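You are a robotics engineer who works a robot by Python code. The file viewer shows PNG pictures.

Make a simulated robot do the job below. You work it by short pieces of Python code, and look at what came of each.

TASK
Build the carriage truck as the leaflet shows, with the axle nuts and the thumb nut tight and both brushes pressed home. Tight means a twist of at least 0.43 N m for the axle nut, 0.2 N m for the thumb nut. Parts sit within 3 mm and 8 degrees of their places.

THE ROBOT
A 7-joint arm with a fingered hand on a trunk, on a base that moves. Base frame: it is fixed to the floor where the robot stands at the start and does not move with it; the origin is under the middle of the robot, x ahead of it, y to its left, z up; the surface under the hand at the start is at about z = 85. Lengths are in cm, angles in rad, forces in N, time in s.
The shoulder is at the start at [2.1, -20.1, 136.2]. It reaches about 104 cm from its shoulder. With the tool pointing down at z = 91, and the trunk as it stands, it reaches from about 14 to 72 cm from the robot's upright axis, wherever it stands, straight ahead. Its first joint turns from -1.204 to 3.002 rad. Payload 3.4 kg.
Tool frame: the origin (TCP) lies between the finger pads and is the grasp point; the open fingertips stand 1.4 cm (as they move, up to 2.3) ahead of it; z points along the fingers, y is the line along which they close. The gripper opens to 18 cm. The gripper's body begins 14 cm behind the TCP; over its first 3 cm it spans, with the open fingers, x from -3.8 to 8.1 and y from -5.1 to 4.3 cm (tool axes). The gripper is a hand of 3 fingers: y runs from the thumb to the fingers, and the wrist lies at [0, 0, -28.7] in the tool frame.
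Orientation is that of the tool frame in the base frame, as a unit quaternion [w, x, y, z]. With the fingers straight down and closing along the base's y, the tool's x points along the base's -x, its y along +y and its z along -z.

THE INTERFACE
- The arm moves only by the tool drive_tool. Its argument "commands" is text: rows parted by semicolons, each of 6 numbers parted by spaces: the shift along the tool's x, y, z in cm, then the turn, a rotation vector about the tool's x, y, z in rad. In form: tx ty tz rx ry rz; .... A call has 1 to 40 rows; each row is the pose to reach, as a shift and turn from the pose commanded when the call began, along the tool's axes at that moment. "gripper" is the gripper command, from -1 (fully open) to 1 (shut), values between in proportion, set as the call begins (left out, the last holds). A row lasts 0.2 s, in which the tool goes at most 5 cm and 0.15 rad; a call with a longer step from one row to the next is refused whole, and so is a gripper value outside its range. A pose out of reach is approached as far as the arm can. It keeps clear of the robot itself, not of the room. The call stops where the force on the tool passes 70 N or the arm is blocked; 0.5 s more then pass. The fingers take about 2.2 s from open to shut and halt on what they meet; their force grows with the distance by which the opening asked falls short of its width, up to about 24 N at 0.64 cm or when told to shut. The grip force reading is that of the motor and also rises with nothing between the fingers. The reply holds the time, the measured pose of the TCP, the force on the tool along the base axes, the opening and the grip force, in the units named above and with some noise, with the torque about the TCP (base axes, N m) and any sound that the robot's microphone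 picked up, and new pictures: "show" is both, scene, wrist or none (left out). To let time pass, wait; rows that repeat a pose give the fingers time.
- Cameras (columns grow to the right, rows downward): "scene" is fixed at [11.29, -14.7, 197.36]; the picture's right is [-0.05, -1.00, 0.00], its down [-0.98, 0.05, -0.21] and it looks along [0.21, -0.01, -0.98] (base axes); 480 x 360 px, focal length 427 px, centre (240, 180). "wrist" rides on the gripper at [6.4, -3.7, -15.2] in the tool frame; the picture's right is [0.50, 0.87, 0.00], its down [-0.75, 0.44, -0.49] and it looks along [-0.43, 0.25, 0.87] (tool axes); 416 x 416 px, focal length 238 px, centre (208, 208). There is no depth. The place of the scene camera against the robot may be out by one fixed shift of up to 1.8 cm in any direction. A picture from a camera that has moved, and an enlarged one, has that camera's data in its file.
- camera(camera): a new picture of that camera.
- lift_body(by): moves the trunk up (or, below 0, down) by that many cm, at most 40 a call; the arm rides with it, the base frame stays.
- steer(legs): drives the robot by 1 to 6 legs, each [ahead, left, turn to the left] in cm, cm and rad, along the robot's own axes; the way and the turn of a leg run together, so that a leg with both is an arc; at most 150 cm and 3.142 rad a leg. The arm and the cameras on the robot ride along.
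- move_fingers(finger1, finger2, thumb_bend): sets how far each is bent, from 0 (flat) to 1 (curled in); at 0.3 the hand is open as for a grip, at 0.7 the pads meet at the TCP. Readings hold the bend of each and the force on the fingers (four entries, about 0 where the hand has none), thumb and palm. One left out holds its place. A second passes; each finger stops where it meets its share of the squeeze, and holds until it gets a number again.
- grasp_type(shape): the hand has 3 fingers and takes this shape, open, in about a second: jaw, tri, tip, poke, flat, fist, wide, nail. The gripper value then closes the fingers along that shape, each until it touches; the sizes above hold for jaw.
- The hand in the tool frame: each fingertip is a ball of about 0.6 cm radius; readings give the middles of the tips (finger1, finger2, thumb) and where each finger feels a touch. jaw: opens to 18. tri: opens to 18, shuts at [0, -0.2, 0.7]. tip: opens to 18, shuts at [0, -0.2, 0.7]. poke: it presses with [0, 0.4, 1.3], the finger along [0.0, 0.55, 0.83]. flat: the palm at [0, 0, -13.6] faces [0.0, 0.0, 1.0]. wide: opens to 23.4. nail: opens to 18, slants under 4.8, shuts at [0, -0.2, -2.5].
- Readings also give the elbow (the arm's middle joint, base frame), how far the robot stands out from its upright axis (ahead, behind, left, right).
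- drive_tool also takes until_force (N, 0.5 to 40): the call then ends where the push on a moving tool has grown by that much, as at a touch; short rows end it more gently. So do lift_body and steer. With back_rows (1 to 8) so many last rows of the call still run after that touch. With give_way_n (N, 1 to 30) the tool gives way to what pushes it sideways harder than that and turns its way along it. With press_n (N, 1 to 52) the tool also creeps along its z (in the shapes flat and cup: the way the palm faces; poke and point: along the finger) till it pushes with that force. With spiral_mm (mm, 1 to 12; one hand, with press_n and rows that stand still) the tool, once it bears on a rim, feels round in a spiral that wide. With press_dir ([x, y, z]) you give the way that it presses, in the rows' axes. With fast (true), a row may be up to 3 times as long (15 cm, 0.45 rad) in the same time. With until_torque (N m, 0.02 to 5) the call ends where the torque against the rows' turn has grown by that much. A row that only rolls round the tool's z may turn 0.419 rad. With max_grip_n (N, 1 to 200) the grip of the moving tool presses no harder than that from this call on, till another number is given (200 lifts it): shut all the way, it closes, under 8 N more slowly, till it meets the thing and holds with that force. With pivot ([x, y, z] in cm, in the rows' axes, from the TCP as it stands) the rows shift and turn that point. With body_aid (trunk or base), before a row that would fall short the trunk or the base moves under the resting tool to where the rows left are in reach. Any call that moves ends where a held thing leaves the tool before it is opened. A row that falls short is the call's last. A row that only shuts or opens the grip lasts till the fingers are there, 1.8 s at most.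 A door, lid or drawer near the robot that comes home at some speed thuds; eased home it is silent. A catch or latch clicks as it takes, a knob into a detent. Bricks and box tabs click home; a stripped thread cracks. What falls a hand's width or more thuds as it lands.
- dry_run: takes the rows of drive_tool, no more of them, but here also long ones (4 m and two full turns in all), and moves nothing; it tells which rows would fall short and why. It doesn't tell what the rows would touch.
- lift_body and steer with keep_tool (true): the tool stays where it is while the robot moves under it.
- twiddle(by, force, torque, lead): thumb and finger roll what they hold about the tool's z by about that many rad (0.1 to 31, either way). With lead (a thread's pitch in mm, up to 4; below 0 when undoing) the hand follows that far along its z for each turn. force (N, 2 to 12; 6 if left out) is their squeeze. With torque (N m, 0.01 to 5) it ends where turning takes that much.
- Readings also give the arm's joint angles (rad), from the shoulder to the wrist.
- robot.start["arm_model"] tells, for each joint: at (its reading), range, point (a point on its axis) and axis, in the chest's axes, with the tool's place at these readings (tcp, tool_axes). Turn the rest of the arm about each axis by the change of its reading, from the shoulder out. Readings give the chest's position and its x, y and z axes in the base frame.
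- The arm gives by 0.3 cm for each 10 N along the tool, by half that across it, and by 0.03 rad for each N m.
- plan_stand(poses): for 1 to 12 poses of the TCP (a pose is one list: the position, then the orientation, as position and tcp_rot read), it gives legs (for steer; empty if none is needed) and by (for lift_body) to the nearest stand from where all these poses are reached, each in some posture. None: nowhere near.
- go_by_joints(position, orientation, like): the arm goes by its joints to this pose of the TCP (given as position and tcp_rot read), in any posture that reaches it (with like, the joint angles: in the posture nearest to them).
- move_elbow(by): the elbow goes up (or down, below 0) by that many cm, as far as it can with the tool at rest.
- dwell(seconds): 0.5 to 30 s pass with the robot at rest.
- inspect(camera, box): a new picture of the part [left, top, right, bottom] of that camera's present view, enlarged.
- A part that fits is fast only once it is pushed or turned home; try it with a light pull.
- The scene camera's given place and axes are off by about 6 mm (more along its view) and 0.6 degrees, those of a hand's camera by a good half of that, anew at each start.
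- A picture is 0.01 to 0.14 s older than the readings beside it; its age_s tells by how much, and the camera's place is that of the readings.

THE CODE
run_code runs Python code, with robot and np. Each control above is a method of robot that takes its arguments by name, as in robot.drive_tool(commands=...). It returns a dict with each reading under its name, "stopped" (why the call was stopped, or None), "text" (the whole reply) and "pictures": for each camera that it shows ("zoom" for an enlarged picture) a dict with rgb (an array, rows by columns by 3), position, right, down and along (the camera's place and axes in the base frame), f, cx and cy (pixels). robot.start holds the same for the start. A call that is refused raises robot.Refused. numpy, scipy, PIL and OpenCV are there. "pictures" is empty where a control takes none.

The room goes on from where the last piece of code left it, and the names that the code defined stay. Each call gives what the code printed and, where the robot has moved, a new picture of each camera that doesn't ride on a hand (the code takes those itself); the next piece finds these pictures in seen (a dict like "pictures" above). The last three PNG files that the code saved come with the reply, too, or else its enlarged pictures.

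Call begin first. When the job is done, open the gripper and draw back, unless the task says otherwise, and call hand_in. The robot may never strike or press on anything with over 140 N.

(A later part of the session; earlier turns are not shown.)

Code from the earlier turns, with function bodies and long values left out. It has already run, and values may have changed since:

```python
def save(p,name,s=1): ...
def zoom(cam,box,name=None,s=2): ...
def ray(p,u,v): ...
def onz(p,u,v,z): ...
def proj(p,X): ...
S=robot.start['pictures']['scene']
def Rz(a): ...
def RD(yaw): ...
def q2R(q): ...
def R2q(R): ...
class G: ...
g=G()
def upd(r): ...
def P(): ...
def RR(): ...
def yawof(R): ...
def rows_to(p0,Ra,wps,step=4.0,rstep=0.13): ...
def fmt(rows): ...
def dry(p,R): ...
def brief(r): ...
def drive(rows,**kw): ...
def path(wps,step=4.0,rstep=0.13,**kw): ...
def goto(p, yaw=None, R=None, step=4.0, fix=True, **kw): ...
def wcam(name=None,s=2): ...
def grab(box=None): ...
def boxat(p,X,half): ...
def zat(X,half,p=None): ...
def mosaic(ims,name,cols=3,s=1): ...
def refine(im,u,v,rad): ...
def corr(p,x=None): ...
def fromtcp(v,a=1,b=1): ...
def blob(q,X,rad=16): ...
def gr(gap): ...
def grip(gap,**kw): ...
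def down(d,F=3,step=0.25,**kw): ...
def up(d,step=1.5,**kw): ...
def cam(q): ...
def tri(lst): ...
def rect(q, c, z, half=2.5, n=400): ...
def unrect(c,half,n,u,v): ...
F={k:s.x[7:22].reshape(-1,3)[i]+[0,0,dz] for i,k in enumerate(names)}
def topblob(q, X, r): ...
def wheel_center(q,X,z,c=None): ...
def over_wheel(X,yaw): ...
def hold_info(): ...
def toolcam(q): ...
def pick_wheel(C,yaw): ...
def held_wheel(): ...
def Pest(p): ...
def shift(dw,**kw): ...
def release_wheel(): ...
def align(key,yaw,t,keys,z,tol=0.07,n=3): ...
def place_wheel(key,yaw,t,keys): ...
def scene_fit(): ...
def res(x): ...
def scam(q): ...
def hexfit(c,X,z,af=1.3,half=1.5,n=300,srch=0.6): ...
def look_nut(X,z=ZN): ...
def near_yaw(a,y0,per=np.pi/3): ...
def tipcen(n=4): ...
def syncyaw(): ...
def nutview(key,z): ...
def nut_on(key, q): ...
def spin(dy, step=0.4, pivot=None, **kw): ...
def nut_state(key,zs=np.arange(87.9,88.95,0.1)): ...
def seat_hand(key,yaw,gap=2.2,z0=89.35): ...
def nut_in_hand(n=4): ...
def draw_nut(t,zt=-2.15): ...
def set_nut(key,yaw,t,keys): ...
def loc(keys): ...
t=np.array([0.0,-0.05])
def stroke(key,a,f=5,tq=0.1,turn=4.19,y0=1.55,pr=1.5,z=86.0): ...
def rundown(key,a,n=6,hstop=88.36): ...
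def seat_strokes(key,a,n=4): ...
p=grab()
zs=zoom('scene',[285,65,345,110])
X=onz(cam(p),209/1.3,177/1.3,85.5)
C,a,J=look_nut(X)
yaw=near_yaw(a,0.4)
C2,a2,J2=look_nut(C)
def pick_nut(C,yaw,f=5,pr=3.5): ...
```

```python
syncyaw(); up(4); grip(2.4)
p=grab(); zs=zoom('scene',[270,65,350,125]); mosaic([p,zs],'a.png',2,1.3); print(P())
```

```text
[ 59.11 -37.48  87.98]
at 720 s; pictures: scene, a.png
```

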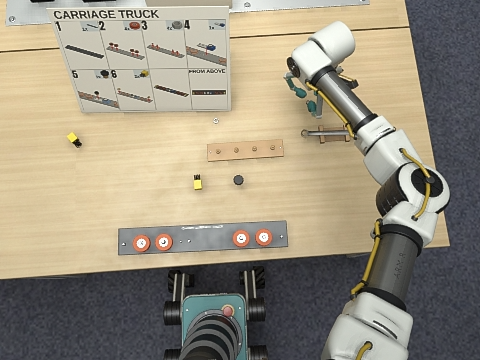

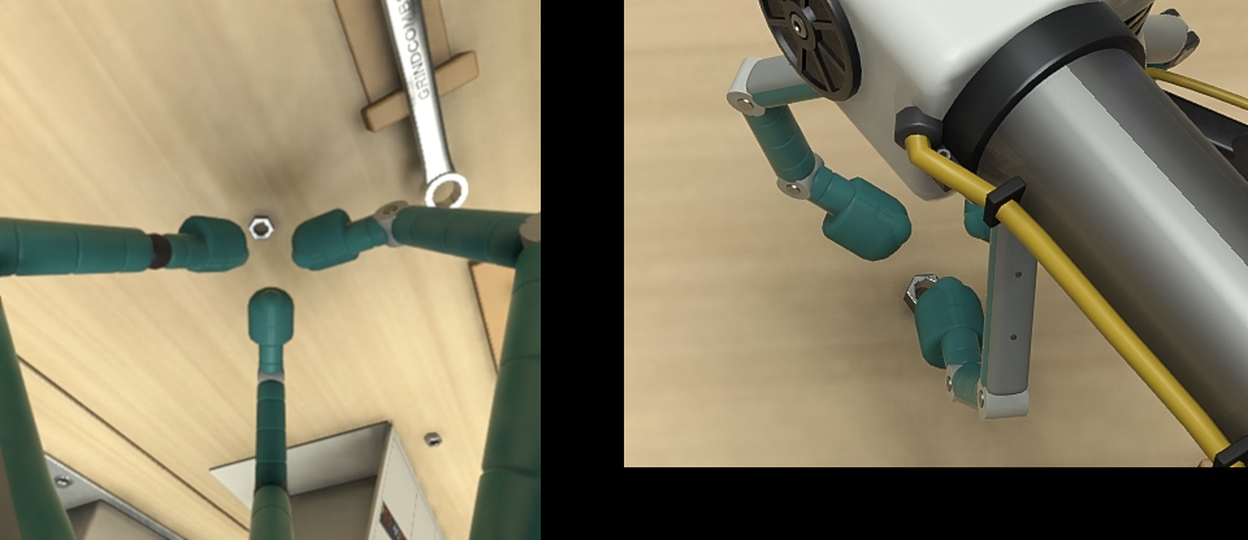

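```python
X=onz(cam(p),261/1.3,227/1.3,85.5); print(X)
goto([X[0],X[1],87.3],0.5)
C,a,J=look_nut(X); yaw=near_yaw(a,0.4); print(yaw)
goto([C[0],C[1],85.2],yaw)
C2,a2,J2=look_nut(C)
def pick_nut(C,yaw,f=5,pr=2.5):
    pe=Pest(grab()); e=C[:2]-pe[:2]
    shift([e[0],e[1],83.65-pe[2]])
    r=down(0.6,2.0,0.06); brief(r)
    r=drive([np.zeros(6)],gripper=1,max_grip_n=f); brief(r); hold_info(); g.zg=P()[2]
    r=up(0.9,0.45); brief(r); hold_info()
pick_nut(C2,yaw)
goto(P()+[-2,4,0],yaw,step=1.5,fix=False); hold_info()
if g.last['finger_gap']>0.7:
    t=nut_in_hand(3); mosaic([J2]+draw_nut(t,-2.2),'a.png',3,1.3)
```

```text
[ 59.567 -37.842  85.5  ]
nut [ 59.672 -37.746  85.5  ] normal 0.0 score 135.58742
0.5235987755982989
nut [ 59.657 -37.631  85.5  ] normal 0.0 score 129.28505
t 727.5 pos [59.55, -37.67, 83.16] yaw 0.526 F [-0.1, 0.8, 0.3] T [-0.04, 0.01, -0.01] gap 2.35 gf 0.1 stop stopped in row 10: the force on the tool changed by as much as was asked; the commanded pose now lies on the row's line, as far along as the tool got
t 728.7 pos [59.55, -37.68, 83.18] yaw 0.524 F [-0.3, 0.6, 1.0] T [0.01, 0.02, 0.04] gap 0.96 gf 4.9 stop None
gap 0.96 gf 4.9 ff [3.8, 3.6, 0.0, 0.0, 3.8, 0.1] tips [[0.92, 0.47, -2.56], [-0.83, 0.55, -2.51], [-0.01, -1.09, -2.46]] touch [[0.52, 0.31, -2.33], [-0.64, 0.32, -2.36], [0.02, -0.74, -2.4]]
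t 729.5 pos [59.42, -37.77, 84.09] yaw 0.526 F [0.1, 0.6, -0.4] T [0.02, -0.03, 0.01] gap 0.88 gf 5.2 stop None
gap 0.88 gf 5.2 ff [3.5, 3.4, 0.1, 0.0, 3.7, 0.0] tips [[0.92, 0.47, -2.56], [-0.91, 0.52, -2.59], [0.05, -0.86, -2.64]] touch [[0.54, 0.15, -2.03], [-0.59, 0.18, -2.01], [0.0, -0.81, -1.98]]
gap 0.87 gf 5.3 ff [3.5, 3.4, 0.0, 0.1, 3.9, 0.1] tips [[0.92, 0.47, -2.56], [-0.91, 0.52, -2.59], [0.05, -0.86, -2.64]] touch [[0.63, 0.22, -1.97], [-0.62, 0.14, -1.94], [0.0, -0.73, -2.02]]
touch mean [[0.59, 0.16, -1.97], [-0.54, 0.21, -2.03], [0.0, -0.81, -1.97]] centre [ 0.013 -0.153  0.66 ]
at 733 s; pictures: scene, a.png
```

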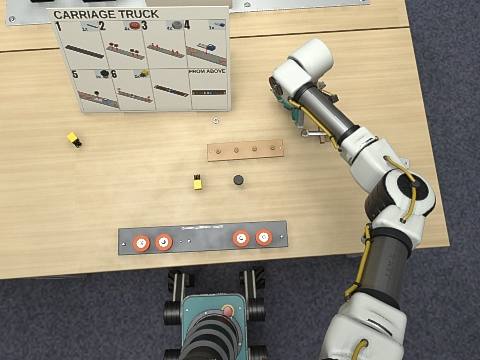

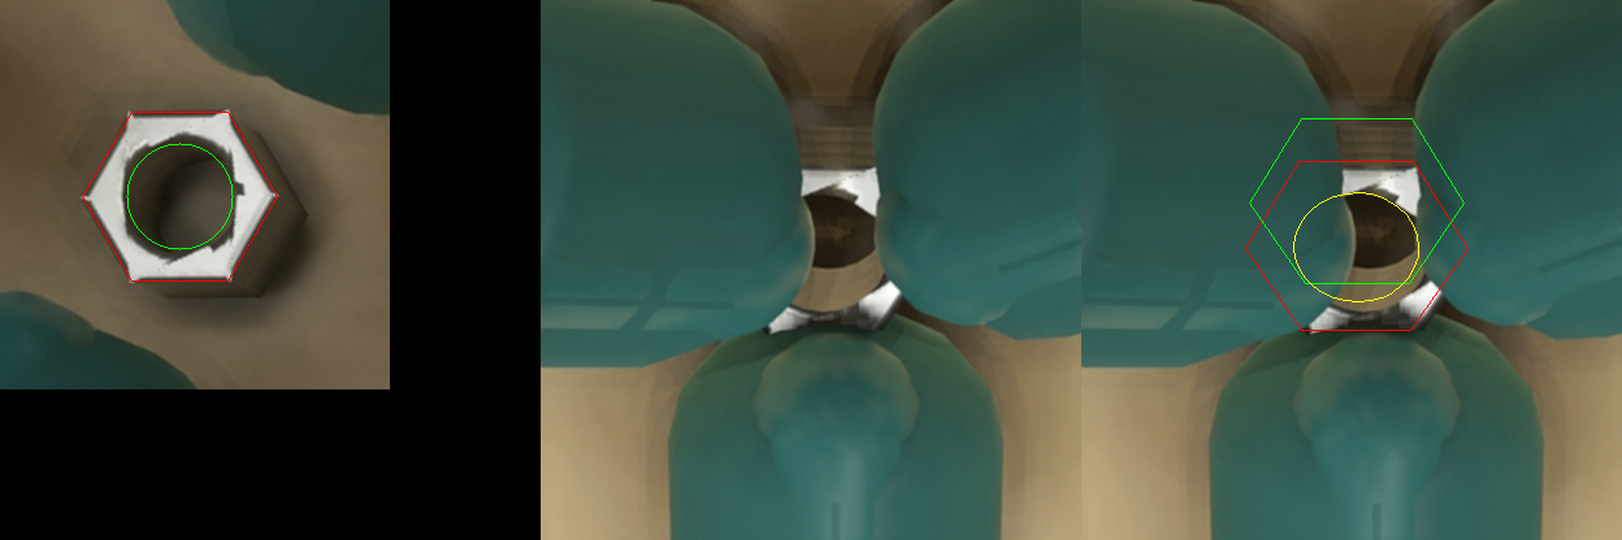

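```python
r=path([([P()[0],P()[1],88.3],RD(yaw)),([40,-20,88.3],RD(yaw)),([21.7,3,88.3],RD(yaw))],step=2.5); brief(r); hold_info()
def set_nut(key,yaw,t,keys):
    tgt=F[key]-RD(yaw)@np.array([t[0],t[1],0])
    goto([tgt[0],tgt[1],87.6],yaw,fix=False)
    for i in range(3):
        pe,o,pats=loc(keys); e=(tgt-pe-np.median(o,0))[:2]; print('err',e)
        if np.linalg.norm(e)<0.08 or i==2: break
        shift([e[0],e[1],0])
    r=down(1.1,2.5,0.06); brief(r); hold_info()
    mosaic(draw_nut(t)+pats[:1],'a.png',3,1.3)
if g.last['finger_gap']>0.7:
    t=nut_in_hand(1)*0.5+t*0.5
    set_nut('ax2',yaw,t,['ax1x' for _ in ()]+['pin','stud'])
```

```text
t 738.5 pos [21.82, 2.98, 88.53] yaw 0.524 F [-0.1, 0.7, -0.7] T [0.01, 0.07, 0.05] gap 0.91 gf 5.0 stop None
gap 0.91 gf 5.0 ff [3.2, 3.6, 0.1, 0.0, 3.6, 0.1] tips [[0.92, 0.47, -2.56], [-0.91, 0.43, -2.47], [0.0, -0.88, -2.69]] touch [[0.62, 0.22, -2.09], [-0.64, 0.27, -2.08], [-0.06, -0.81, -2.02]]
touch mean [[0.58, 0.23, -2.0], [-0.57, 0.26, -1.97], [-0.18, -0.73, -2.05]] centre [-0.004 -0.073  0.657]
offsets [[-0.12, 0.03], [-0.13, 0.01]] Pest [21.867  3.038 87.71 ]
err [-0.079  0.014]
offsets [[0.02, 0.03], [-0.01, 0.02]] Pest [21.602  3.049 87.75 ]
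err [ 0.06  -0.002]
t 743.8 pos [21.69, 3.14, 87.24] yaw 0.524 F [0.6, 0.0, 1.0] T [0.0, 0.0, 0.03] gap 0.02 gf 4.8 stop stopped in row 10: the held thing left the tool; the commanded pose is now the measured one
gap 0.02 gf 4.8 ff [0.1, 0.0, 0.1, 0.0, 0.0, 0.1] tips [[0.5, 0.31, -2.3], [-0.52, 0.34, -2.36], [0.1, -0.62, -2.4]] touch None
at 744 s; pictures: scene, a.png
```

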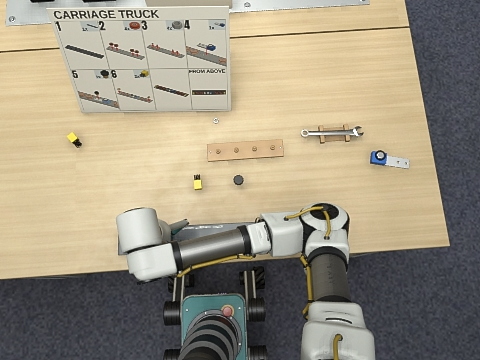

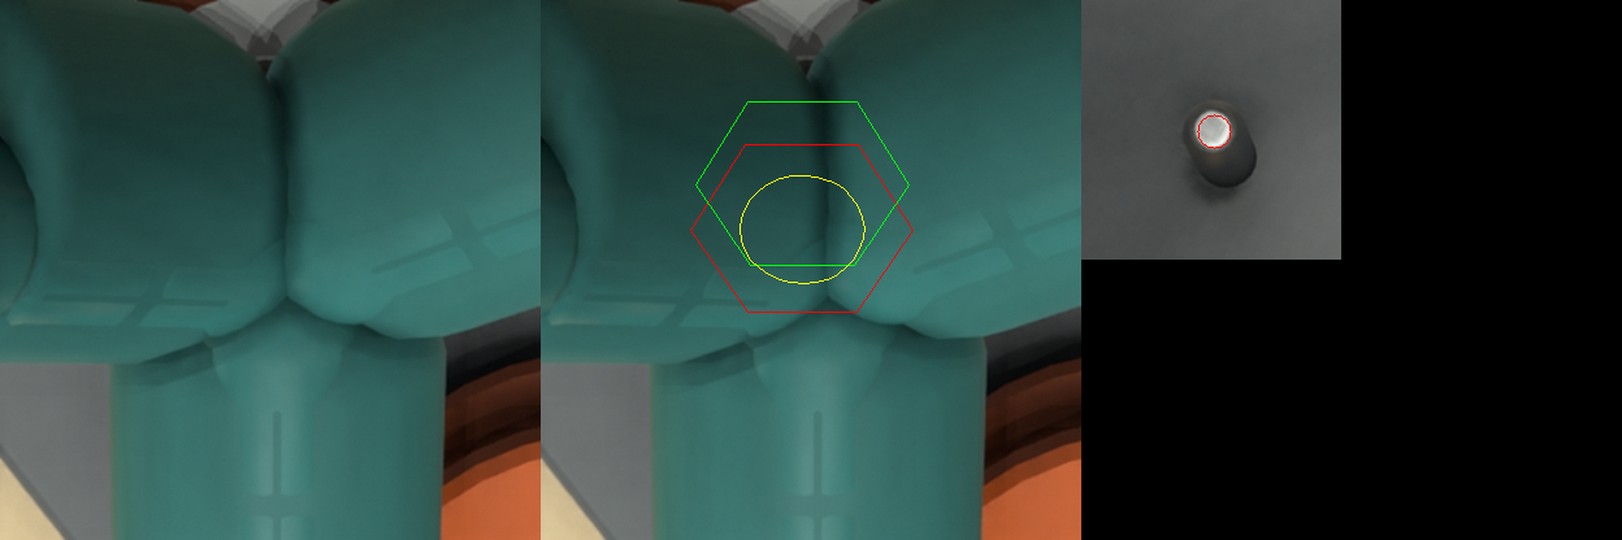

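```python
grip(2.3); up(1.0)
X,pe,a,h,sc,J,q=nut_state('ax2'); print(X,pe,np.degrees(a),h,sc); mosaic([q,J,wcam()],'a.png')
```

```text
[21.724  2.871 88.663] [21.652  2.943 88.05 ] 1.5 88.81189577220404 89.55938
at 746 s; pictures: scene, a.png
```

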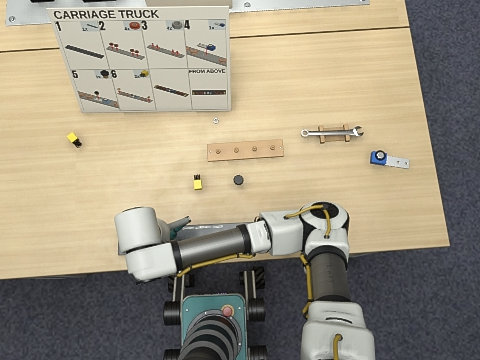

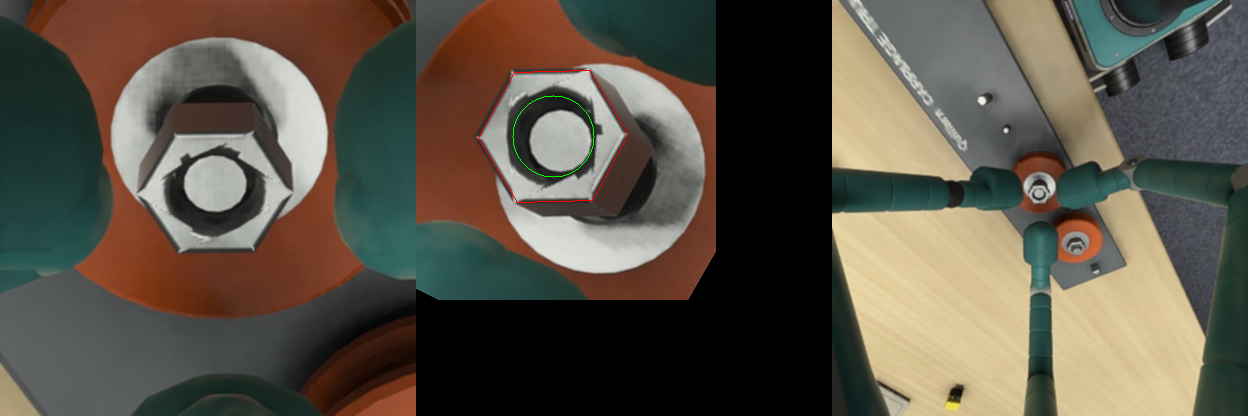

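```python
print(g.yaw,g.last['joint angles'])
a,h,J,q=stroke('ax2',a,turn=3.67); print(g.yaw,g.last['joint angles']); mosaic([q,J],'a.png')
```

```text
0.5235987755982989 [0.768, 0.244, -1.578, 2.122, 0.782, -1.789, -0.307]
  z0 86.03 z 85.81 gap 0.96->1.01 turned 1.84 [21.86, 2.99, 85.81] [2.1, -2.8, 2.2] [0.02, 0.03, -0.01] [3.5, 5.0, 0.0, 0.1, 5.6, 0.0] None
  z0 86.03 z 85.90 gap 0.96->0.98 turned 3.68 [21.62, 2.85, 85.9] [0.8, -2.9, 0.3] [0.04, 0.02, 0.0] [3.9, 5.4, 0.1, 0.0, 3.4, 0.0] None
  nut angle 33.0 (was 1.5, hand turned 210.8) height 88.70 score 40 [-0.015  0.005]
-2.082698258676041 [0.342, 0.112, -1.234, 2.03, 0.4, -2.012, 1.897]
at 759 s; pictures: scene, a.png
```

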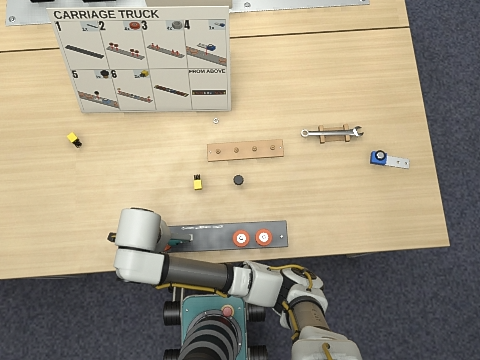

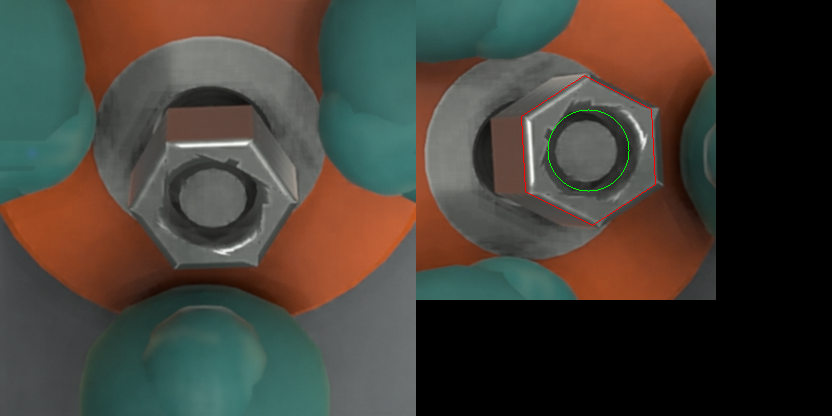

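```python
up(8); goto([35,-5,97],0.52); goto([51,-11.3,92],0.52,gripper=gr(2.4)); print(g.last['joint angles'],g.last['elbow'])
r=goto([55.1,-11.3,88],0.52,step=1.0,until_force=4); brief(r)
C,a3,J=look_nut([55.1,-11.3]); p=grab(); mosaic([J,p],'a.png',2,1.3)
zoom('scene',[160,60,280,150],'b.png')
```

```text
[1.326, 0.417, -1.71, 1.581, 1.33, -1.34, -0.883] [29.42, -39.78, 129.75]
t 771.4 pos [55.07, -11.21, 88.12] yaw 0.518 F [0.9, 0.5, 0.4] T [0.0, 0.03, -0.02] gap 2.34 gf 0.0 stop None
nut [ 55.256 -11.265  85.5  ] normal 16.5 score 126.28968
at 772 s; pictures: scene, a.png, b.png
```

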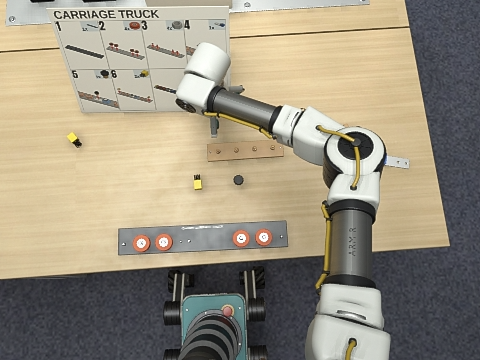

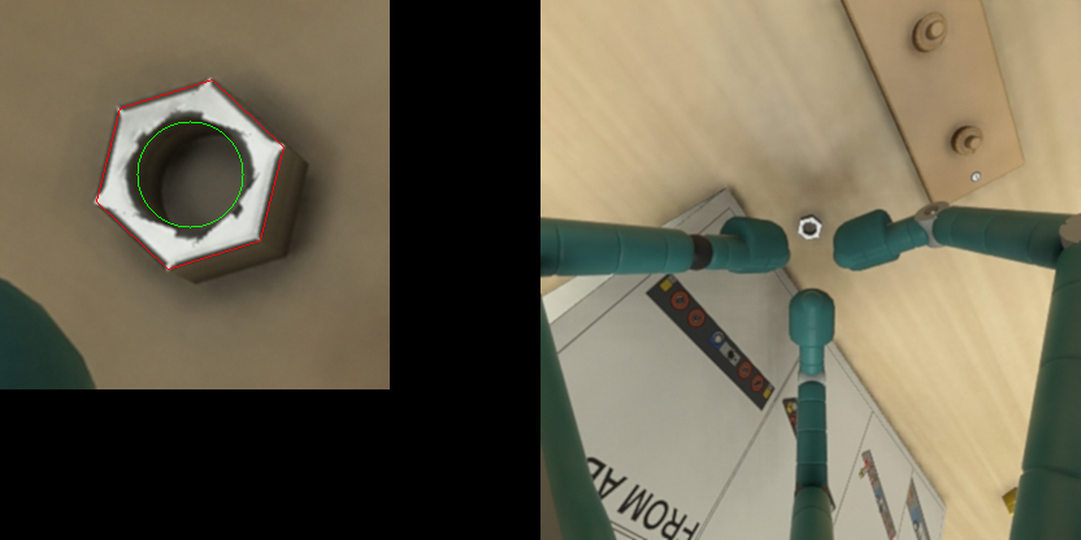

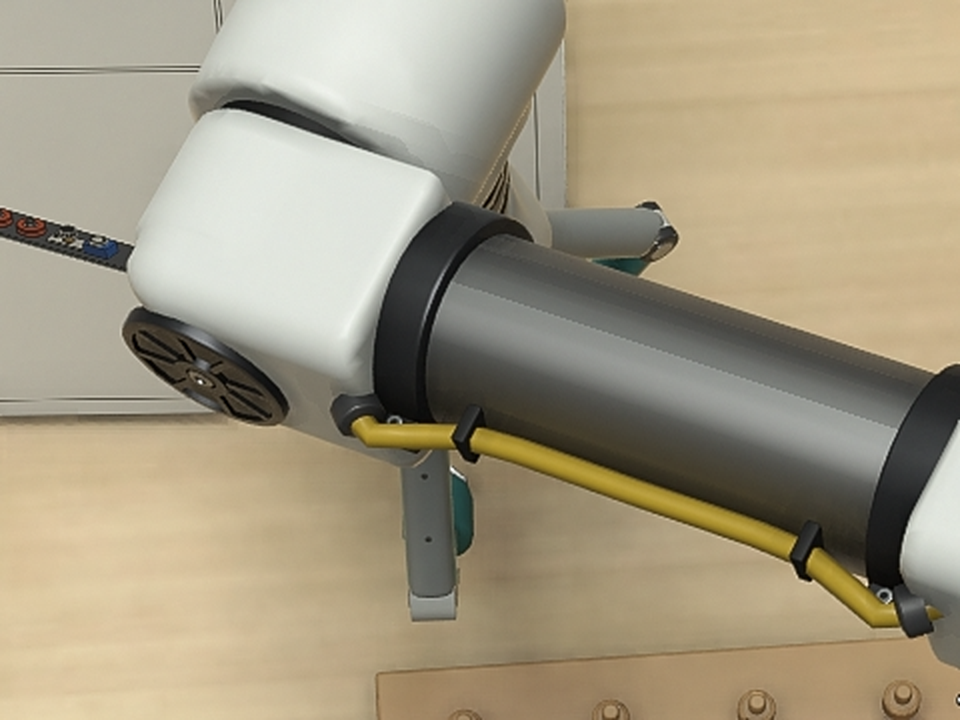

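```python
print(onz(cam(p),185/1.3,188/1.3,84.9),onz(cam(p),(945-540)/1.3,503/1.3,84.9))
grip(2.0)
r=goto([C[0]-0.05,C[1],85.0],0.56,step=0.3,until_force=3); brief(r)
if not r['stopped']:
    C2,a2,J2=look_nut(C); pe=Pest(grab()); e=C2[:2]-pe[:2]; print(e)
    shift([e[0],e[1],0]); r=down(2.0,2.5,0.08); brief(r); hold_info()
    p=grab(); mosaic([zat(C2,45,p),p],'a.png')
```

```text
[ 58.335 -15.744  84.9  ] [59.01  26.951 84.9  ]
t 776.6 pos [55.34, -11.15, 84.9] yaw 0.563 F [-0.5, 0.1, 0.5] T [-0.04, -0.01, -0.02] gap 1.91 gf 0.1 stop None
nut [ 55.261 -11.089  85.5  ] normal 16.5 score 123.78016
[-0.075  0.093]
t 783.7 pos [55.36, -11.22, 83.29] yaw 0.563 F [-1.0, 0.8, 1.1] T [-0.03, -0.04, -0.01] gap 1.98 gf 0.1 stop stopped in row 25: the force on the tool changed by as much as was asked; the commanded pose now lies on the row's line, as far along as the tool got
gap 1.98 gf 0.1 ff [0.0, 0.0, 0.1, 0.1, 2.1, 0.0] tips [[1.45, 0.79, -2.57], [-1.39, 0.77, -2.53], [-0.07, -1.64, -2.51]] touch [None, None, [0.08, -1.57, -1.83]]
at 784 s; pictures: scene, a.png
```

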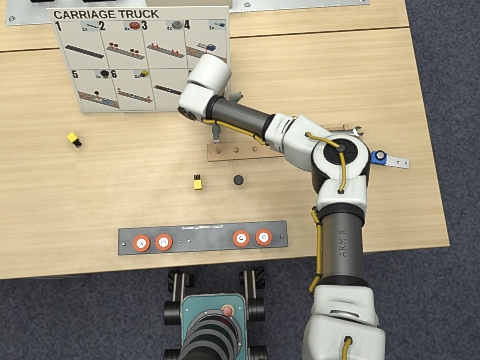

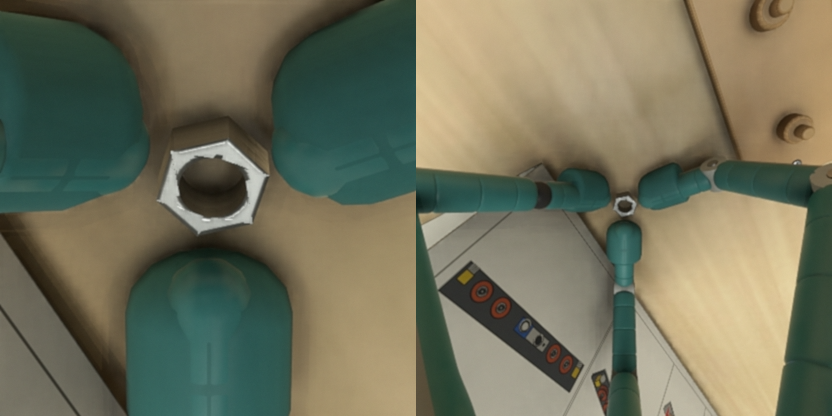

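```python
shift([0,0,0.05])
r=drive([np.zeros(6)],gripper=1,max_grip_n=4); brief(r); hold_info()
z=P()[2]+0.12; R_=RR()
r=path([([54.2,-9.5,z],R_),([53,-3,z],R_),([45,1,z],R_)],step=0.8); brief(r); hold_info()
grip(2.3); up(4); syncyaw()
p=grab(); mosaic([p],'a.png')
```

```text
t 785.5 pos [55.06, -11.13, 83.32] yaw 0.563 F [-0.3, -0.4, 0.9] T [0.06, 0.01, 0.02] gap 1.02 gf 3.9 stop None
gap 1.02 gf 3.9 ff [3.5, 3.1, 0.1, 0.0, 3.5, 0.0] tips [[0.86, 0.51, -2.43], [-0.97, 0.64, -2.45], [0.02, -1.02, -2.52]] touch [[0.48, 0.41, -2.34], [-0.67, 0.36, -2.36], [0.04, -0.63, -2.44]]
t 790.9 pos [45.09, 1.02, 83.36] yaw 0.563 F [0.3, 0.4, -0.2] T [0.0, -0.03, -0.04] gap 1.02 gf 3.5 stop None
gap 1.02 gf 3.5 ff [2.7, 2.6, 0.0, 0.0, 2.7, 0.0] tips [[0.88, 0.42, -2.56], [-0.97, 0.64, -2.45], [0.02, -1.02, -2.52]] touch [[0.53, 0.36, -2.19], [-0.67, 0.24, -2.26], [0.04, -0.68, -2.36]]
at 794 s; pictures: scene, a.png
```

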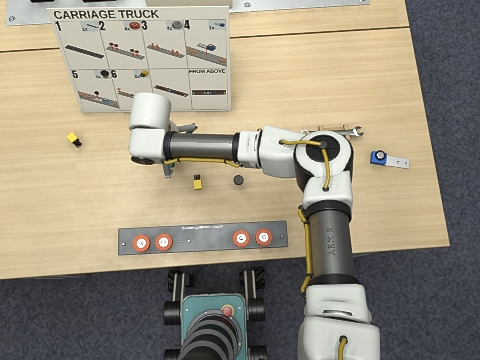

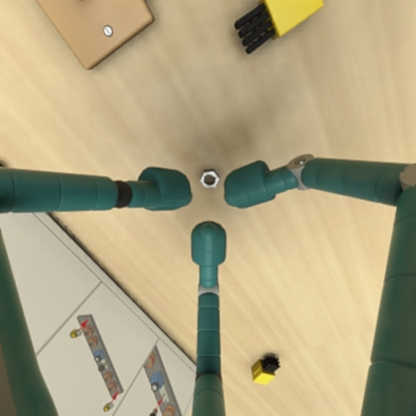

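```python
goto([45,-6,100],0.52)
r=upd(robot.steer(legs=[[-13,20,0]])); brief(r); print(r['robot x, y, heading'],r['joint angles'])
goto([45,1,94],0.52); goto([45,1,87.3],0.52)
C,a3,J=look_nut([45,1]); yaw=near_yaw(a3,0.5); print(yaw)
goto([C[0],C[1],85.2],yaw)
C2,a2,J2=look_nut(C)
pick_nut(C2,yaw)
goto(P()+[-3,-1,0],yaw,step=1.5,fix=False); hold_info()
if g.last['finger_gap']>0.7:
    t=nut_in_hand(2); mosaic([J2]+draw_nut(t,-2.2),'a.png',3,1.3)
```

```text
t 798.1 pos [31.88, 14.58, 100.06] yaw 0.518 F [-0.2, -0.5, -0.8] T [-0.02, -0.02, 0.0] gap 2.35 gf 0.1 stop None
[-20.93, 13.38, -0.003] [1.412, 0.41, -1.641, 1.833, 1.384, -1.485, -0.654]
nut [45.186  1.206 85.5  ] normal 9.0 score 96.58718
0.6806784082777886
nut [45.151  1.171 85.5  ] normal 9.0 score 87.28873
t 809.1 pos [45.28, 1.14, 83.31] yaw 0.683 F [-0.2, -1.5, 1.9] T [0.0, -0.04, 0.02] gap 2.25 gf 0.1 stop stopped in row 10: the force on the tool changed by as much as was asked; the commanded pose now lies on the row's line, as far along as the tool got
t 810.4 pos [45.3, 1.18, 83.13] yaw 0.683 F [-0.1, -0.3, 0.4] T [0.0, 0.03, -0.02] gap 1.03 gf 5.5 stop None
gap 1.03 gf 5.5 ff [3.8, 3.6, 0.0, 0.0, 3.7, 0.1] tips [[0.97, 0.47, -2.49], [-1.01, 0.55, -2.49], [-0.05, -1.05, -2.56]] touch [[0.63, 0.37, -2.51], [-0.64, 0.39, -2.54], [-0.02, -0.68, -2.51]]
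t 811.5 pos [45.24, 1.09, 84.05] yaw 0.683 F [0.4, 1.5, -0.1] T [0.0, -0.04, -0.03] gap 1.03 gf 5.0 stop None
gap 1.03 gf 5.0 ff [3.8, 3.3, 0.0, 0.1, 3.3, 0.1] tips [[0.97, 0.47, -2.49], [-1.01, 0.55, -2.49], [-0.05, -1.05, -2.56]] touch [[0.61, 0.25, -2.35], [-0.6, 0.44, -2.39], [0.07, -0.66, -2.4]]
gap 1.03 gf 5.0 ff [3.8, 3.2, 0.1, 0.1, 3.3, 0.0] tips [[0.97, 0.47, -2.49], [-1.01, 0.55, -2.49], [-0.05, -1.05, -2.56]] touch [[0.59, 0.32, -2.44], [-0.65, 0.35, -2.38], [0.0, -0.58, -2.43]]
touch mean [[0.6, 0.28, -2.34], [-0.62, 0.38, -2.45], [0.0, -0.58, -2.44]] centre [-0.044  0.072  0.657]
at 814 s; pictures: scene, a.png
```

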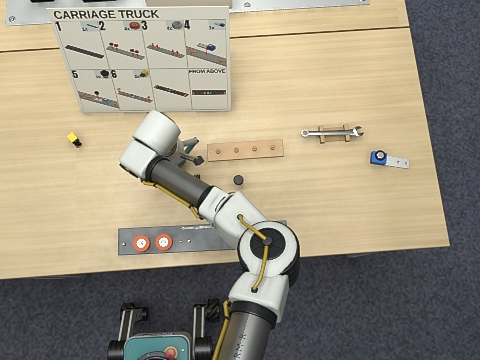

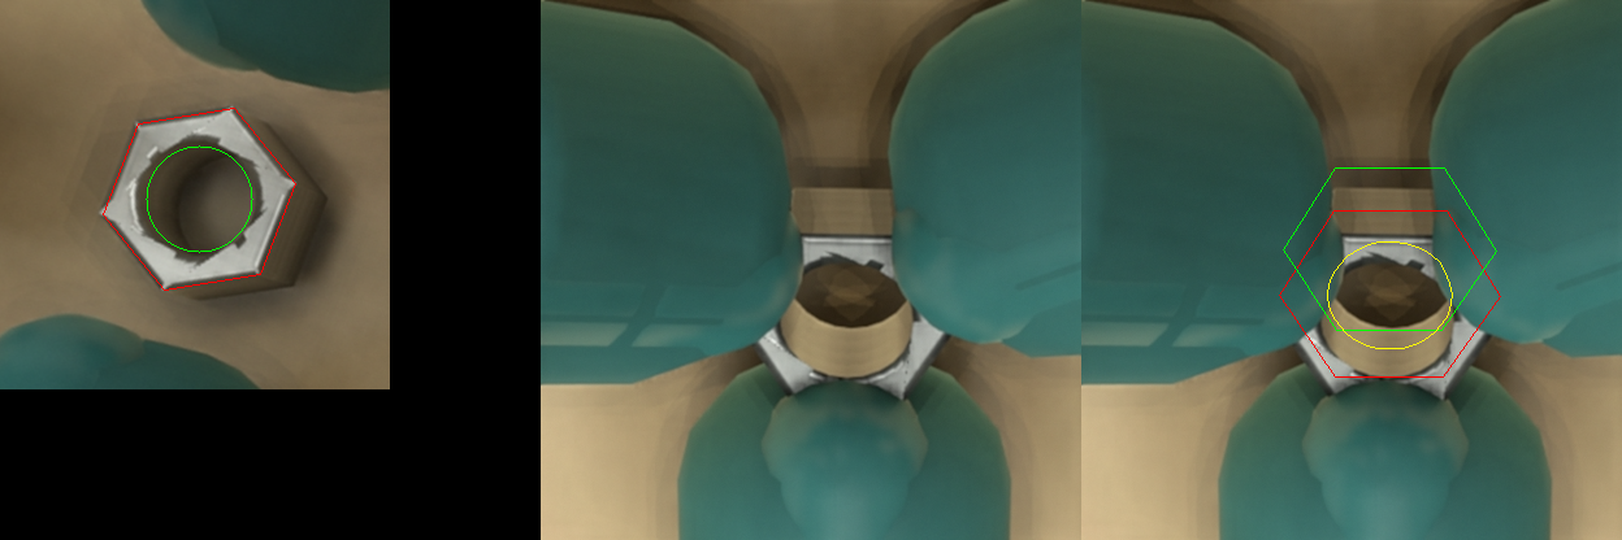

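```python
upd(robot.dwell(seconds=3)); hold_info()
r=path([([33,2,84.2],RD(yaw))],step=1.5); brief(r); hold_info()
upd(robot.dwell(seconds=2)); hold_info()
if g.last['finger_gap']>0.7:
    t=nut_in_hand(2); mosaic(draw_nut(t,-2.5),'a.png',3,1.3)
```

```text
gap 1.03 gf 5.1 ff [3.7, 3.4, 0.0, 0.1, 3.3, 0.1] tips [[0.97, 0.47, -2.49], [-1.01, 0.55, -2.49], [-0.05, -1.05, -2.56]] touch [[0.61, 0.26, -2.38], [-0.66, 0.42, -2.3], [0.04, -0.63, -2.37]]
t 818.3 pos [39.16, 0.85, 84.21] yaw 0.681 F [0.9, -0.9, 0.5] T [0.0, -0.01, 0.02] gap 0.01 gf 5.2 stop stopped in row 4: the held thing left the tool; the commanded pose is now the measured one
gap 0.01 gf 5.2 ff [0.1, 0.0, 0.0, 0.1, 0.1, 0.0] tips [[0.55, 0.28, -2.35], [-0.58, 0.27, -2.43], [-0.04, -0.64, -2.35]] touch None
gap 0.01 gf 5.3 ff [0.1, 0.0, 0.1, 0.0, 0.1, 0.0] tips [[0.57, 0.15, -2.49], [-0.5, 0.31, -2.52], [-0.04, -0.44, -2.6]] touch None
at 820 s; pictures: scene
```

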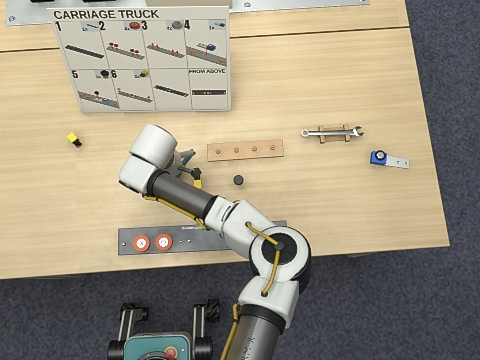

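```python
syncyaw(); up(3.5); grip(2.3)
p=grab(); mosaic([p],'b.png',1,1.5); print(P())
```

```text
[39.24  0.71 87.61]
at 823 s; pictures: scene, b.png
```

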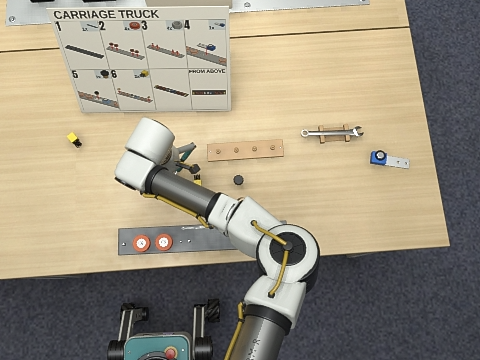

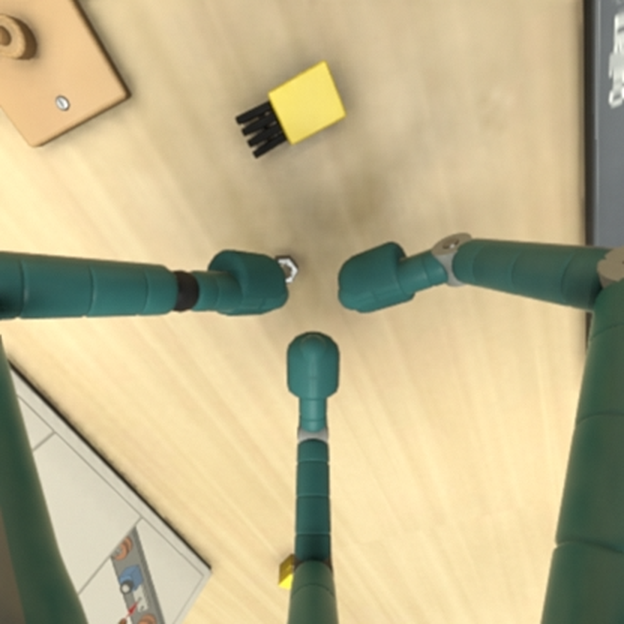

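```python
X=onz(cam(p),286/1.5,269/1.5,85.5); print(X)
goto([X[0],X[1],87.3],0.68)
C,a3,J=look_nut(X); yaw=near_yaw(a3,0.6); print(yaw)
goto([C[0],C[1],85.2],yaw)
C2,a2,J2=look_nut(C)
def pick_nut(C,yaw,f=5,rise=0.17):
    pe=Pest(grab()); e=C[:2]-pe[:2]
    shift([e[0],e[1],83.65-pe[2]])
    r=down(0.6,2.0,0.06); brief(r)
    shift([0,0,rise])
    r=drive([np.zeros(6)],gripper=1,max_grip_n=f); brief(r); hold_info(); g.zg=P()[2]
    r=up(0.8,0.4); brief(r); hold_info()
pick_nut(C2,yaw)
goto(P()+[-2,1,0],yaw,step=1.0,fix=False); hold_info()
if g.last['finger_gap']>0.7:
    t=nut_in_hand(2); mosaic([J2]+draw_nut(t,-2.2),'a.png',3,1.3)
```

```text
[40.527  0.352 85.5  ]
nut [40.592  0.487 85.5  ] normal 13.5 score 84.61411
0.7592182246175334
nut [40.657  0.633 85.5  ] normal 13.5 score 93.61766
t 830.6 pos [40.72, 0.5, 83.24] yaw 0.762 F [-0.9, -0.4, 1.0] T [-0.01, -0.05, 0.01] gap 2.27 gf 0.0 stop stopped in row 9: the force on the tool changed by as much as was asked; the commanded pose now lies on the row's line, as far along as the tool got
t 832.5 pos [40.57, 0.41, 83.49] yaw 0.762 F [0.0, 1.4, 2.0] T [-0.03, 0.02, 0.04] gap 0.78 gf 4.8 stop None
gap 0.78 gf 4.8 ff [4.1, 3.7, 0.0, 0.0, 4.2, 0.1] tips [[0.9, 0.49, -2.5], [-0.85, 0.52, -2.46], [0.03, -0.8, -2.71]] touch [[0.64, 0.22, -2.06], [-0.63, 0.25, -2.0], [0.03, -0.58, -2.15]]
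t 833.3 pos [40.8, 0.49, 84.07] yaw 0.762 F [-0.5, 1.3, -0.7] T [-0.01, -0.02, -0.03] gap 0.79 gf 4.8 stop None
gap 0.79 gf 4.8 ff [3.6, 3.4, 0.0, 0.0, 2.8, 0.0] tips [[0.9, 0.49, -2.5], [-0.85, 0.52, -2.46], [0.08, -0.79, -2.65]] touch [[0.64, 0.17, -1.99], [-0.59, 0.26, -1.93], [0.06, -0.64, -2.01]]
gap 0.78 gf 5.0 ff [3.7, 3.6, 0.0, 0.0, 3.6, 0.1] tips [[0.9, 0.49, -2.5], [-0.85, 0.52, -2.46], [0.08, -0.79, -2.65]] touch [[0.59, 0.36, -2.02], [-0.53, 0.26, -2.0], [0.04, -0.66, -2.05]]
touch mean [[0.57, 0.3, -2.04], [-0.48, 0.26, -2.0], [0.1, -0.67, -1.96]] centre [ 0.059 -0.05   0.62 ]
at 836 s; pictures: scene, a.png
```

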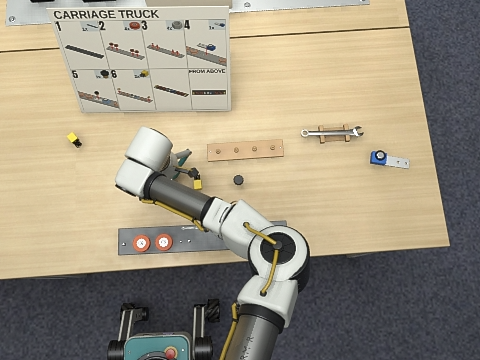

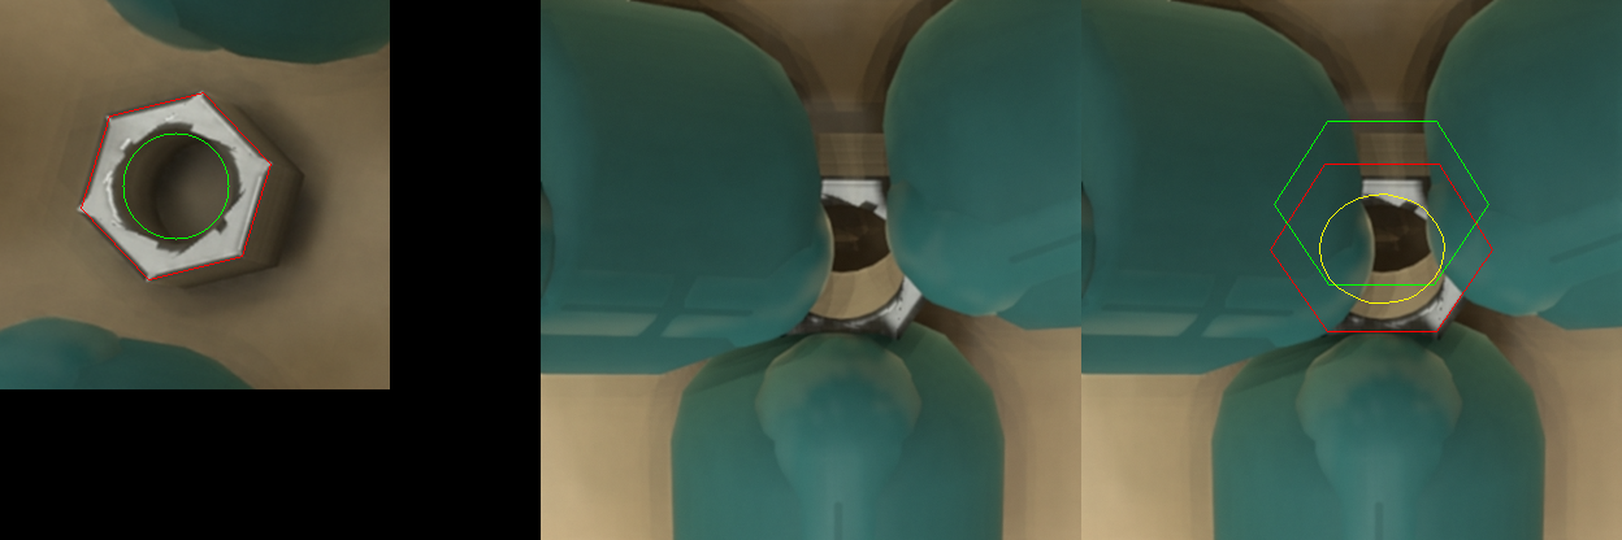

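```python
t=np.array([0.02,-0.04]); tgt=F['ax3']-RD(yaw)@np.r_[t,0]
r=path([([37,0,86.2],RD(yaw)),([29,-10,87.9],RD(yaw)),([tgt[0],tgt[1],87.9],RD(yaw))],step=2.2); brief(r); hold_info()
if g.last['finger_gap']>0.7:
    for i in range(2):
        pe,o,pats=loc(['ax4']); e=(tgt-pe-np.median(o,0))[:2]; print('err',e)
        shift([e[0],e[1],(87.45-pe[2])*(i==0)])
        if np.linalg.norm(e)<0.1: break
    r=down(0.9,2.5,0.08); brief(r); hold_info()
    ims=draw_nut(t)
    grip(2.3); up(1.0)
    X,pe,a3,h,sc,J,q=nut_state('ax3'); print(X,pe,np.degrees(a3),h,sc); mosaic([ims[0],q,J,pats[0]],'a.png',4)
```

```text
t 839.0 pos [21.72, -17.19, 88.16] yaw 0.763 F [-0.9, 0.8, 0.6] T [-0.02, 0.01, -0.01] gap 0.84 gf 4.9 stop None
gap 0.84 gf 4.9 ff [3.5, 3.2, 0.1, 0.0, 4.0, 0.0] tips [[1.0, 0.47, -2.47], [-0.85, 0.52, -2.46], [0.04, -0.71, -2.73]] touch [[0.65, 0.4, -1.91], [-0.67, 0.3, -2.01], [-0.04, -0.63, -2.04]]
offsets [[-0.16, 0.01]] Pest [ 21.76  -17.167  88.117]
err [0.143 0.175]
offsets [[-0.14, 0.02]] Pest [ 21.83  -16.967  87.317]
err [ 0.053 -0.035]
t 844.2 pos [21.93, -16.95, 86.59] yaw 0.763 F [-0.3, 0.5, 1.2] T [0.02, 0.0, -0.02] gap 0.8 gf 5.2 stop stopped in row 12: the force on the tool changed by as much as was asked; the commanded pose now lies on the row's line, as far along as the tool got
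gap 0.8 gf 5.2 ff [4.3, 3.6, 0.1, 0.0, 3.2, 0.1] tips [[0.93, 0.39, -2.58], [-0.85, 0.52, -2.46], [-0.02, -0.88, -2.59]] touch [[0.55, 0.21, -1.91], [-0.59, 0.23, -1.92], [-0.2, -0.76, -1.99]]
[ 21.966 -17.025  88.66 ] [ 21.919 -16.857  87.686] 13.5 88.81837711345875 110.65886
at 847 s; pictures: scene, a.png
```

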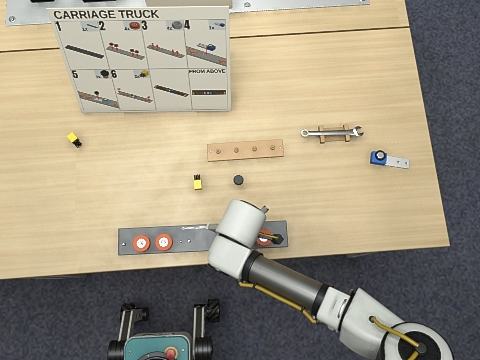

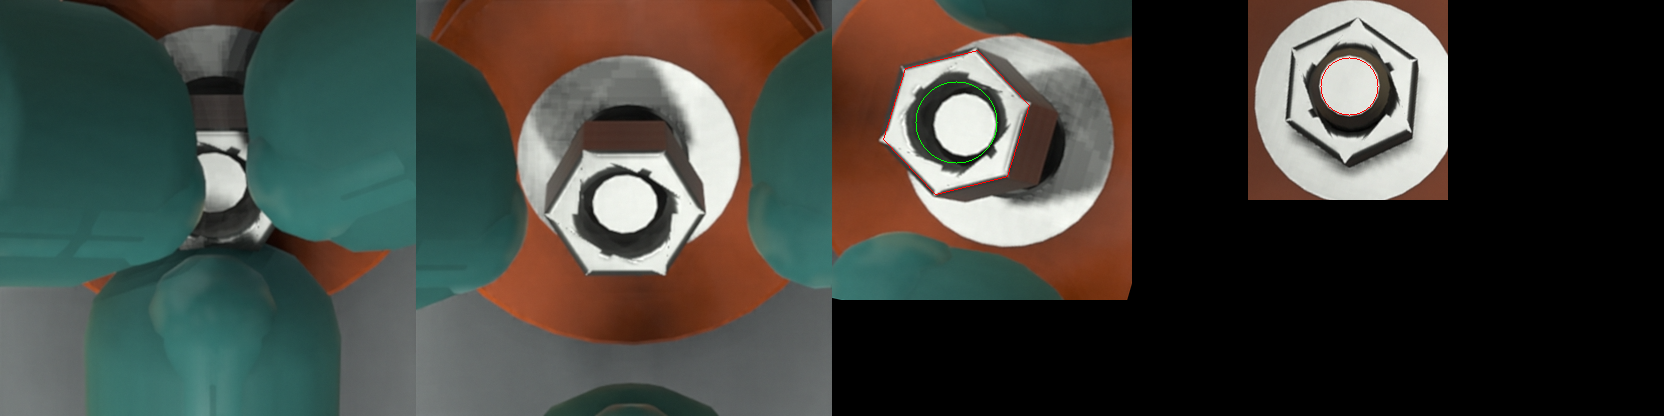

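```python
F0={k:v.copy() for k,v in F.items()}
F['ax3'][0]=21.9
a3,h,J,q=stroke('ax3',a3,turn=3.67)
a3,h=rundown('ax3',a3,n=5,hstop=0)
```

```text
z0 86.15 z 85.89 gap 0.97->0.98 turned 1.84 [21.88, -16.96, 85.89] [-0.9, 0.1, 1.6] [0.04, 0.0, -0.02] [4.8, 4.4, 0.0, 0.0, 4.4, 0.0] None
  z0 86.15 z 85.87 gap 0.97->0.98 turned 3.68 [21.88, -16.92, 85.87] [-0.1, 0.2, 0.5] [-0.03, -0.04, 0.01] [4.7, 4.6, 0.0, 0.0, 4.1, 0.0] None
  nut angle 48.0 (was 13.5, hand turned 210.6) height 88.67 score 30 [-0.015  0.005]
  z0 85.81 z 85.87 gap 1.05->0.99 turned 1.83 [21.91, -17.04, 85.87] [-0.7, 0.2, 0.1] [0.01, -0.03, 0.03] [2.7, 2.5, 0.1, 0.0, 2.5, 0.1] None
  z0 85.81 z 85.85 gap 1.05->1.00 turned 3.67 [21.92, -17.07, 85.85] [-1.4, 1.6, -0.1] [-0.03, -0.03, 0.02] [2.5, 2.0, 0.1, 0.0, 3.6, 0.0] None
  nut angle 25.5 (was 48.0, hand turned 210.1) height 88.64 score 34 [ 0.005 -0.116]
  z0 85.86 z 85.89 gap 0.96->0.96 turned 1.84 [21.92, -16.95, 85.89] [-0.6, 0.5, -0.2] [-0.01, -0.04, 0.03] [3.9, 3.9, 0.0, 0.1, 3.6, 0.0] None
  z0 85.86 z 85.86 gap 0.96->0.98 turned 3.67 [21.93, -16.89, 85.86] [-0.8, -0.3, 0.3] [-0.01, 0.02, -0.02] [3.2, 4.2, 0.1, 0.1, 3.9, 0.1] None
  nut angle 54.0 (was 25.5, hand turned 210.4) height 88.59 score 34 [-0.045  0.075]
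  z0 86.07 z 86.04 gap 1.04->1.05 turned 1.83 [21.98, -16.97, 86.04] [-1.1, 0.9, 0.2] [0.02, 0.0, -0.02] [3.2, 3.3, 0.0, 0.0, 4.1, 0.0] None
  z0 86.07 z 86.02 gap 1.04->1.04 turned 3.67 [22.0, -17.16, 86.02] [-0.3, -0.4, -0.4] [0.01, 0.02, -0.01] [3.1, 3.8, 0.0, 0.0, 4.1, 0.0] None
  nut angle 27.0 (was 54.0, hand turned 210.4) height 88.91 score 22 [0.548 0.286]
  z0 85.85 z 85.70 gap 1.07->1.01 turned 1.84 [21.82, -16.99, 85.7] [-0.9, 1.0, -0.2] [-0.02, -0.04, -0.02] [3.9, 3.7, 0.0, 0.0, 4.0, 0.1] None
  z0 85.85 z 85.71 gap 1.07->0.94 turned 3.68 [21.82, -16.95, 85.71] [-0.7, 2.5, -0.9] [-0.09, -0.02, 0.02] [4.6, 3.3, 0.0, 0.0, 4.5, 0.1] None
  nut angle 0.0 (was 27.0, hand turned 210.6) height 88.43 score 24 [ 0.025 -0.015]
  z0 86.05 z 86.13 gap 1.02->0.84 turned 1.84 [22.04, -17.02, 86.13] [2.6, -0.1, 3.5] [-0.03, 0.02, 0.0] [3.2, 5.3, 0.0, 0.0, 4.1, 0.1] None
  z0 86.05 z 86.08 gap 1.02->0.85 turned 3.67 [22.03, -17.06, 86.08] [2.5, 0.7, 3.8] [0.04, 0.07, 0.0] [4.5, 4.8, 0.0, 0.0, 4.1, 0.0] None
  nut angle 22.5 (was 0.0, hand turned 210.3) height 88.58 score 19 [0.528 0.327]
at 924 s; pictures: scene, a.png
```

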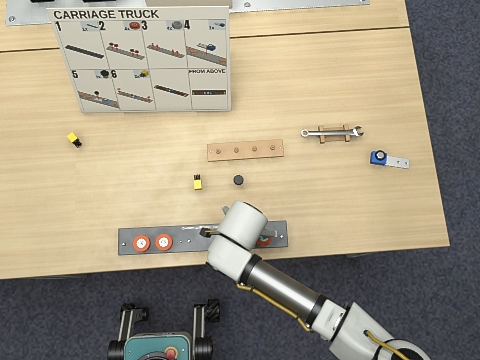

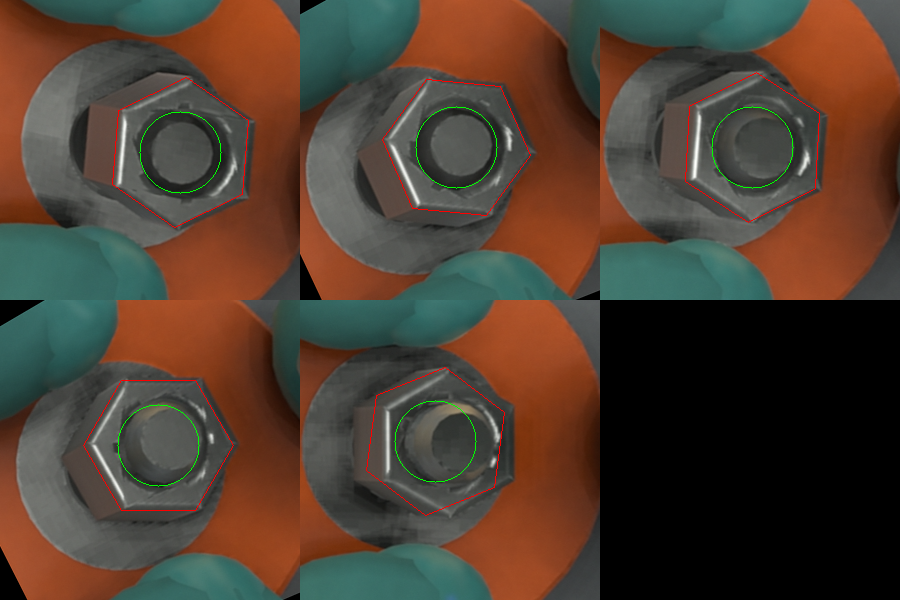

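```python
a3=seat_strokes('ax3',np.radians(30))
import shutil; shutil.copy('a.png','b.png')
up(6); goto([21.75,3,92],0.52); goto([21.75,3,87.5],0.52)
X,pe,a,h,sc,J,q=nut_state('ax2'); print(X,pe,np.degrees(a),h,sc); mosaic([q,J],'a.png')
```

```text
z0 85.78 z 85.99 gap 1.01->1.03 turned 0.78 [21.98, -17.06, 85.99] [-0.8, -0.7, 3.4] [-0.01, 0.0, 0.01] [2.7, 2.8, 0.1, 0.0, 4.3, 0.0] None
  z0 85.78 z 86.01 gap 1.01->1.02 turned 1.57 [21.99, -17.07, 86.01] [-1.7, -0.8, 4.1] [-0.01, -0.02, 0.04] [2.6, 3.1, 0.0, 0.0, 4.6, 0.0] None
  nut angle 0.0 (was 30.0, hand turned 89.8) height 88.41 score 21 [0.116 0.196]
dev 0.0
  z0 85.81 z 85.84 gap 1.02->1.01 turned 0.78 [21.97, -17.19, 85.84] [-1.6, -0.2, 0.1] [0.03, -0.05, -0.01] [3.3, 3.0, 0.0, 0.0, 2.7, 0.1] None
  z0 85.81 z 85.83 gap 1.02->1.01 turned 1.57 [22.02, -17.1, 85.83] [0.3, 0.6, 1.2] [0.02, -0.03, 0.1] [3.7, 3.1, 0.1, 0.0, 4.0, 0.0] None
  nut angle 42.0 (was 0.0, hand turned 90.0) height 87.94 score 31 [ 0.126 -0.146]
dev -12.0
[21.815  3.082 88.663] [21.843  3.139 87.399] 33.0 88.75590704208717 89.39308
at 952 s; pictures: scene, b.png, a.png
```

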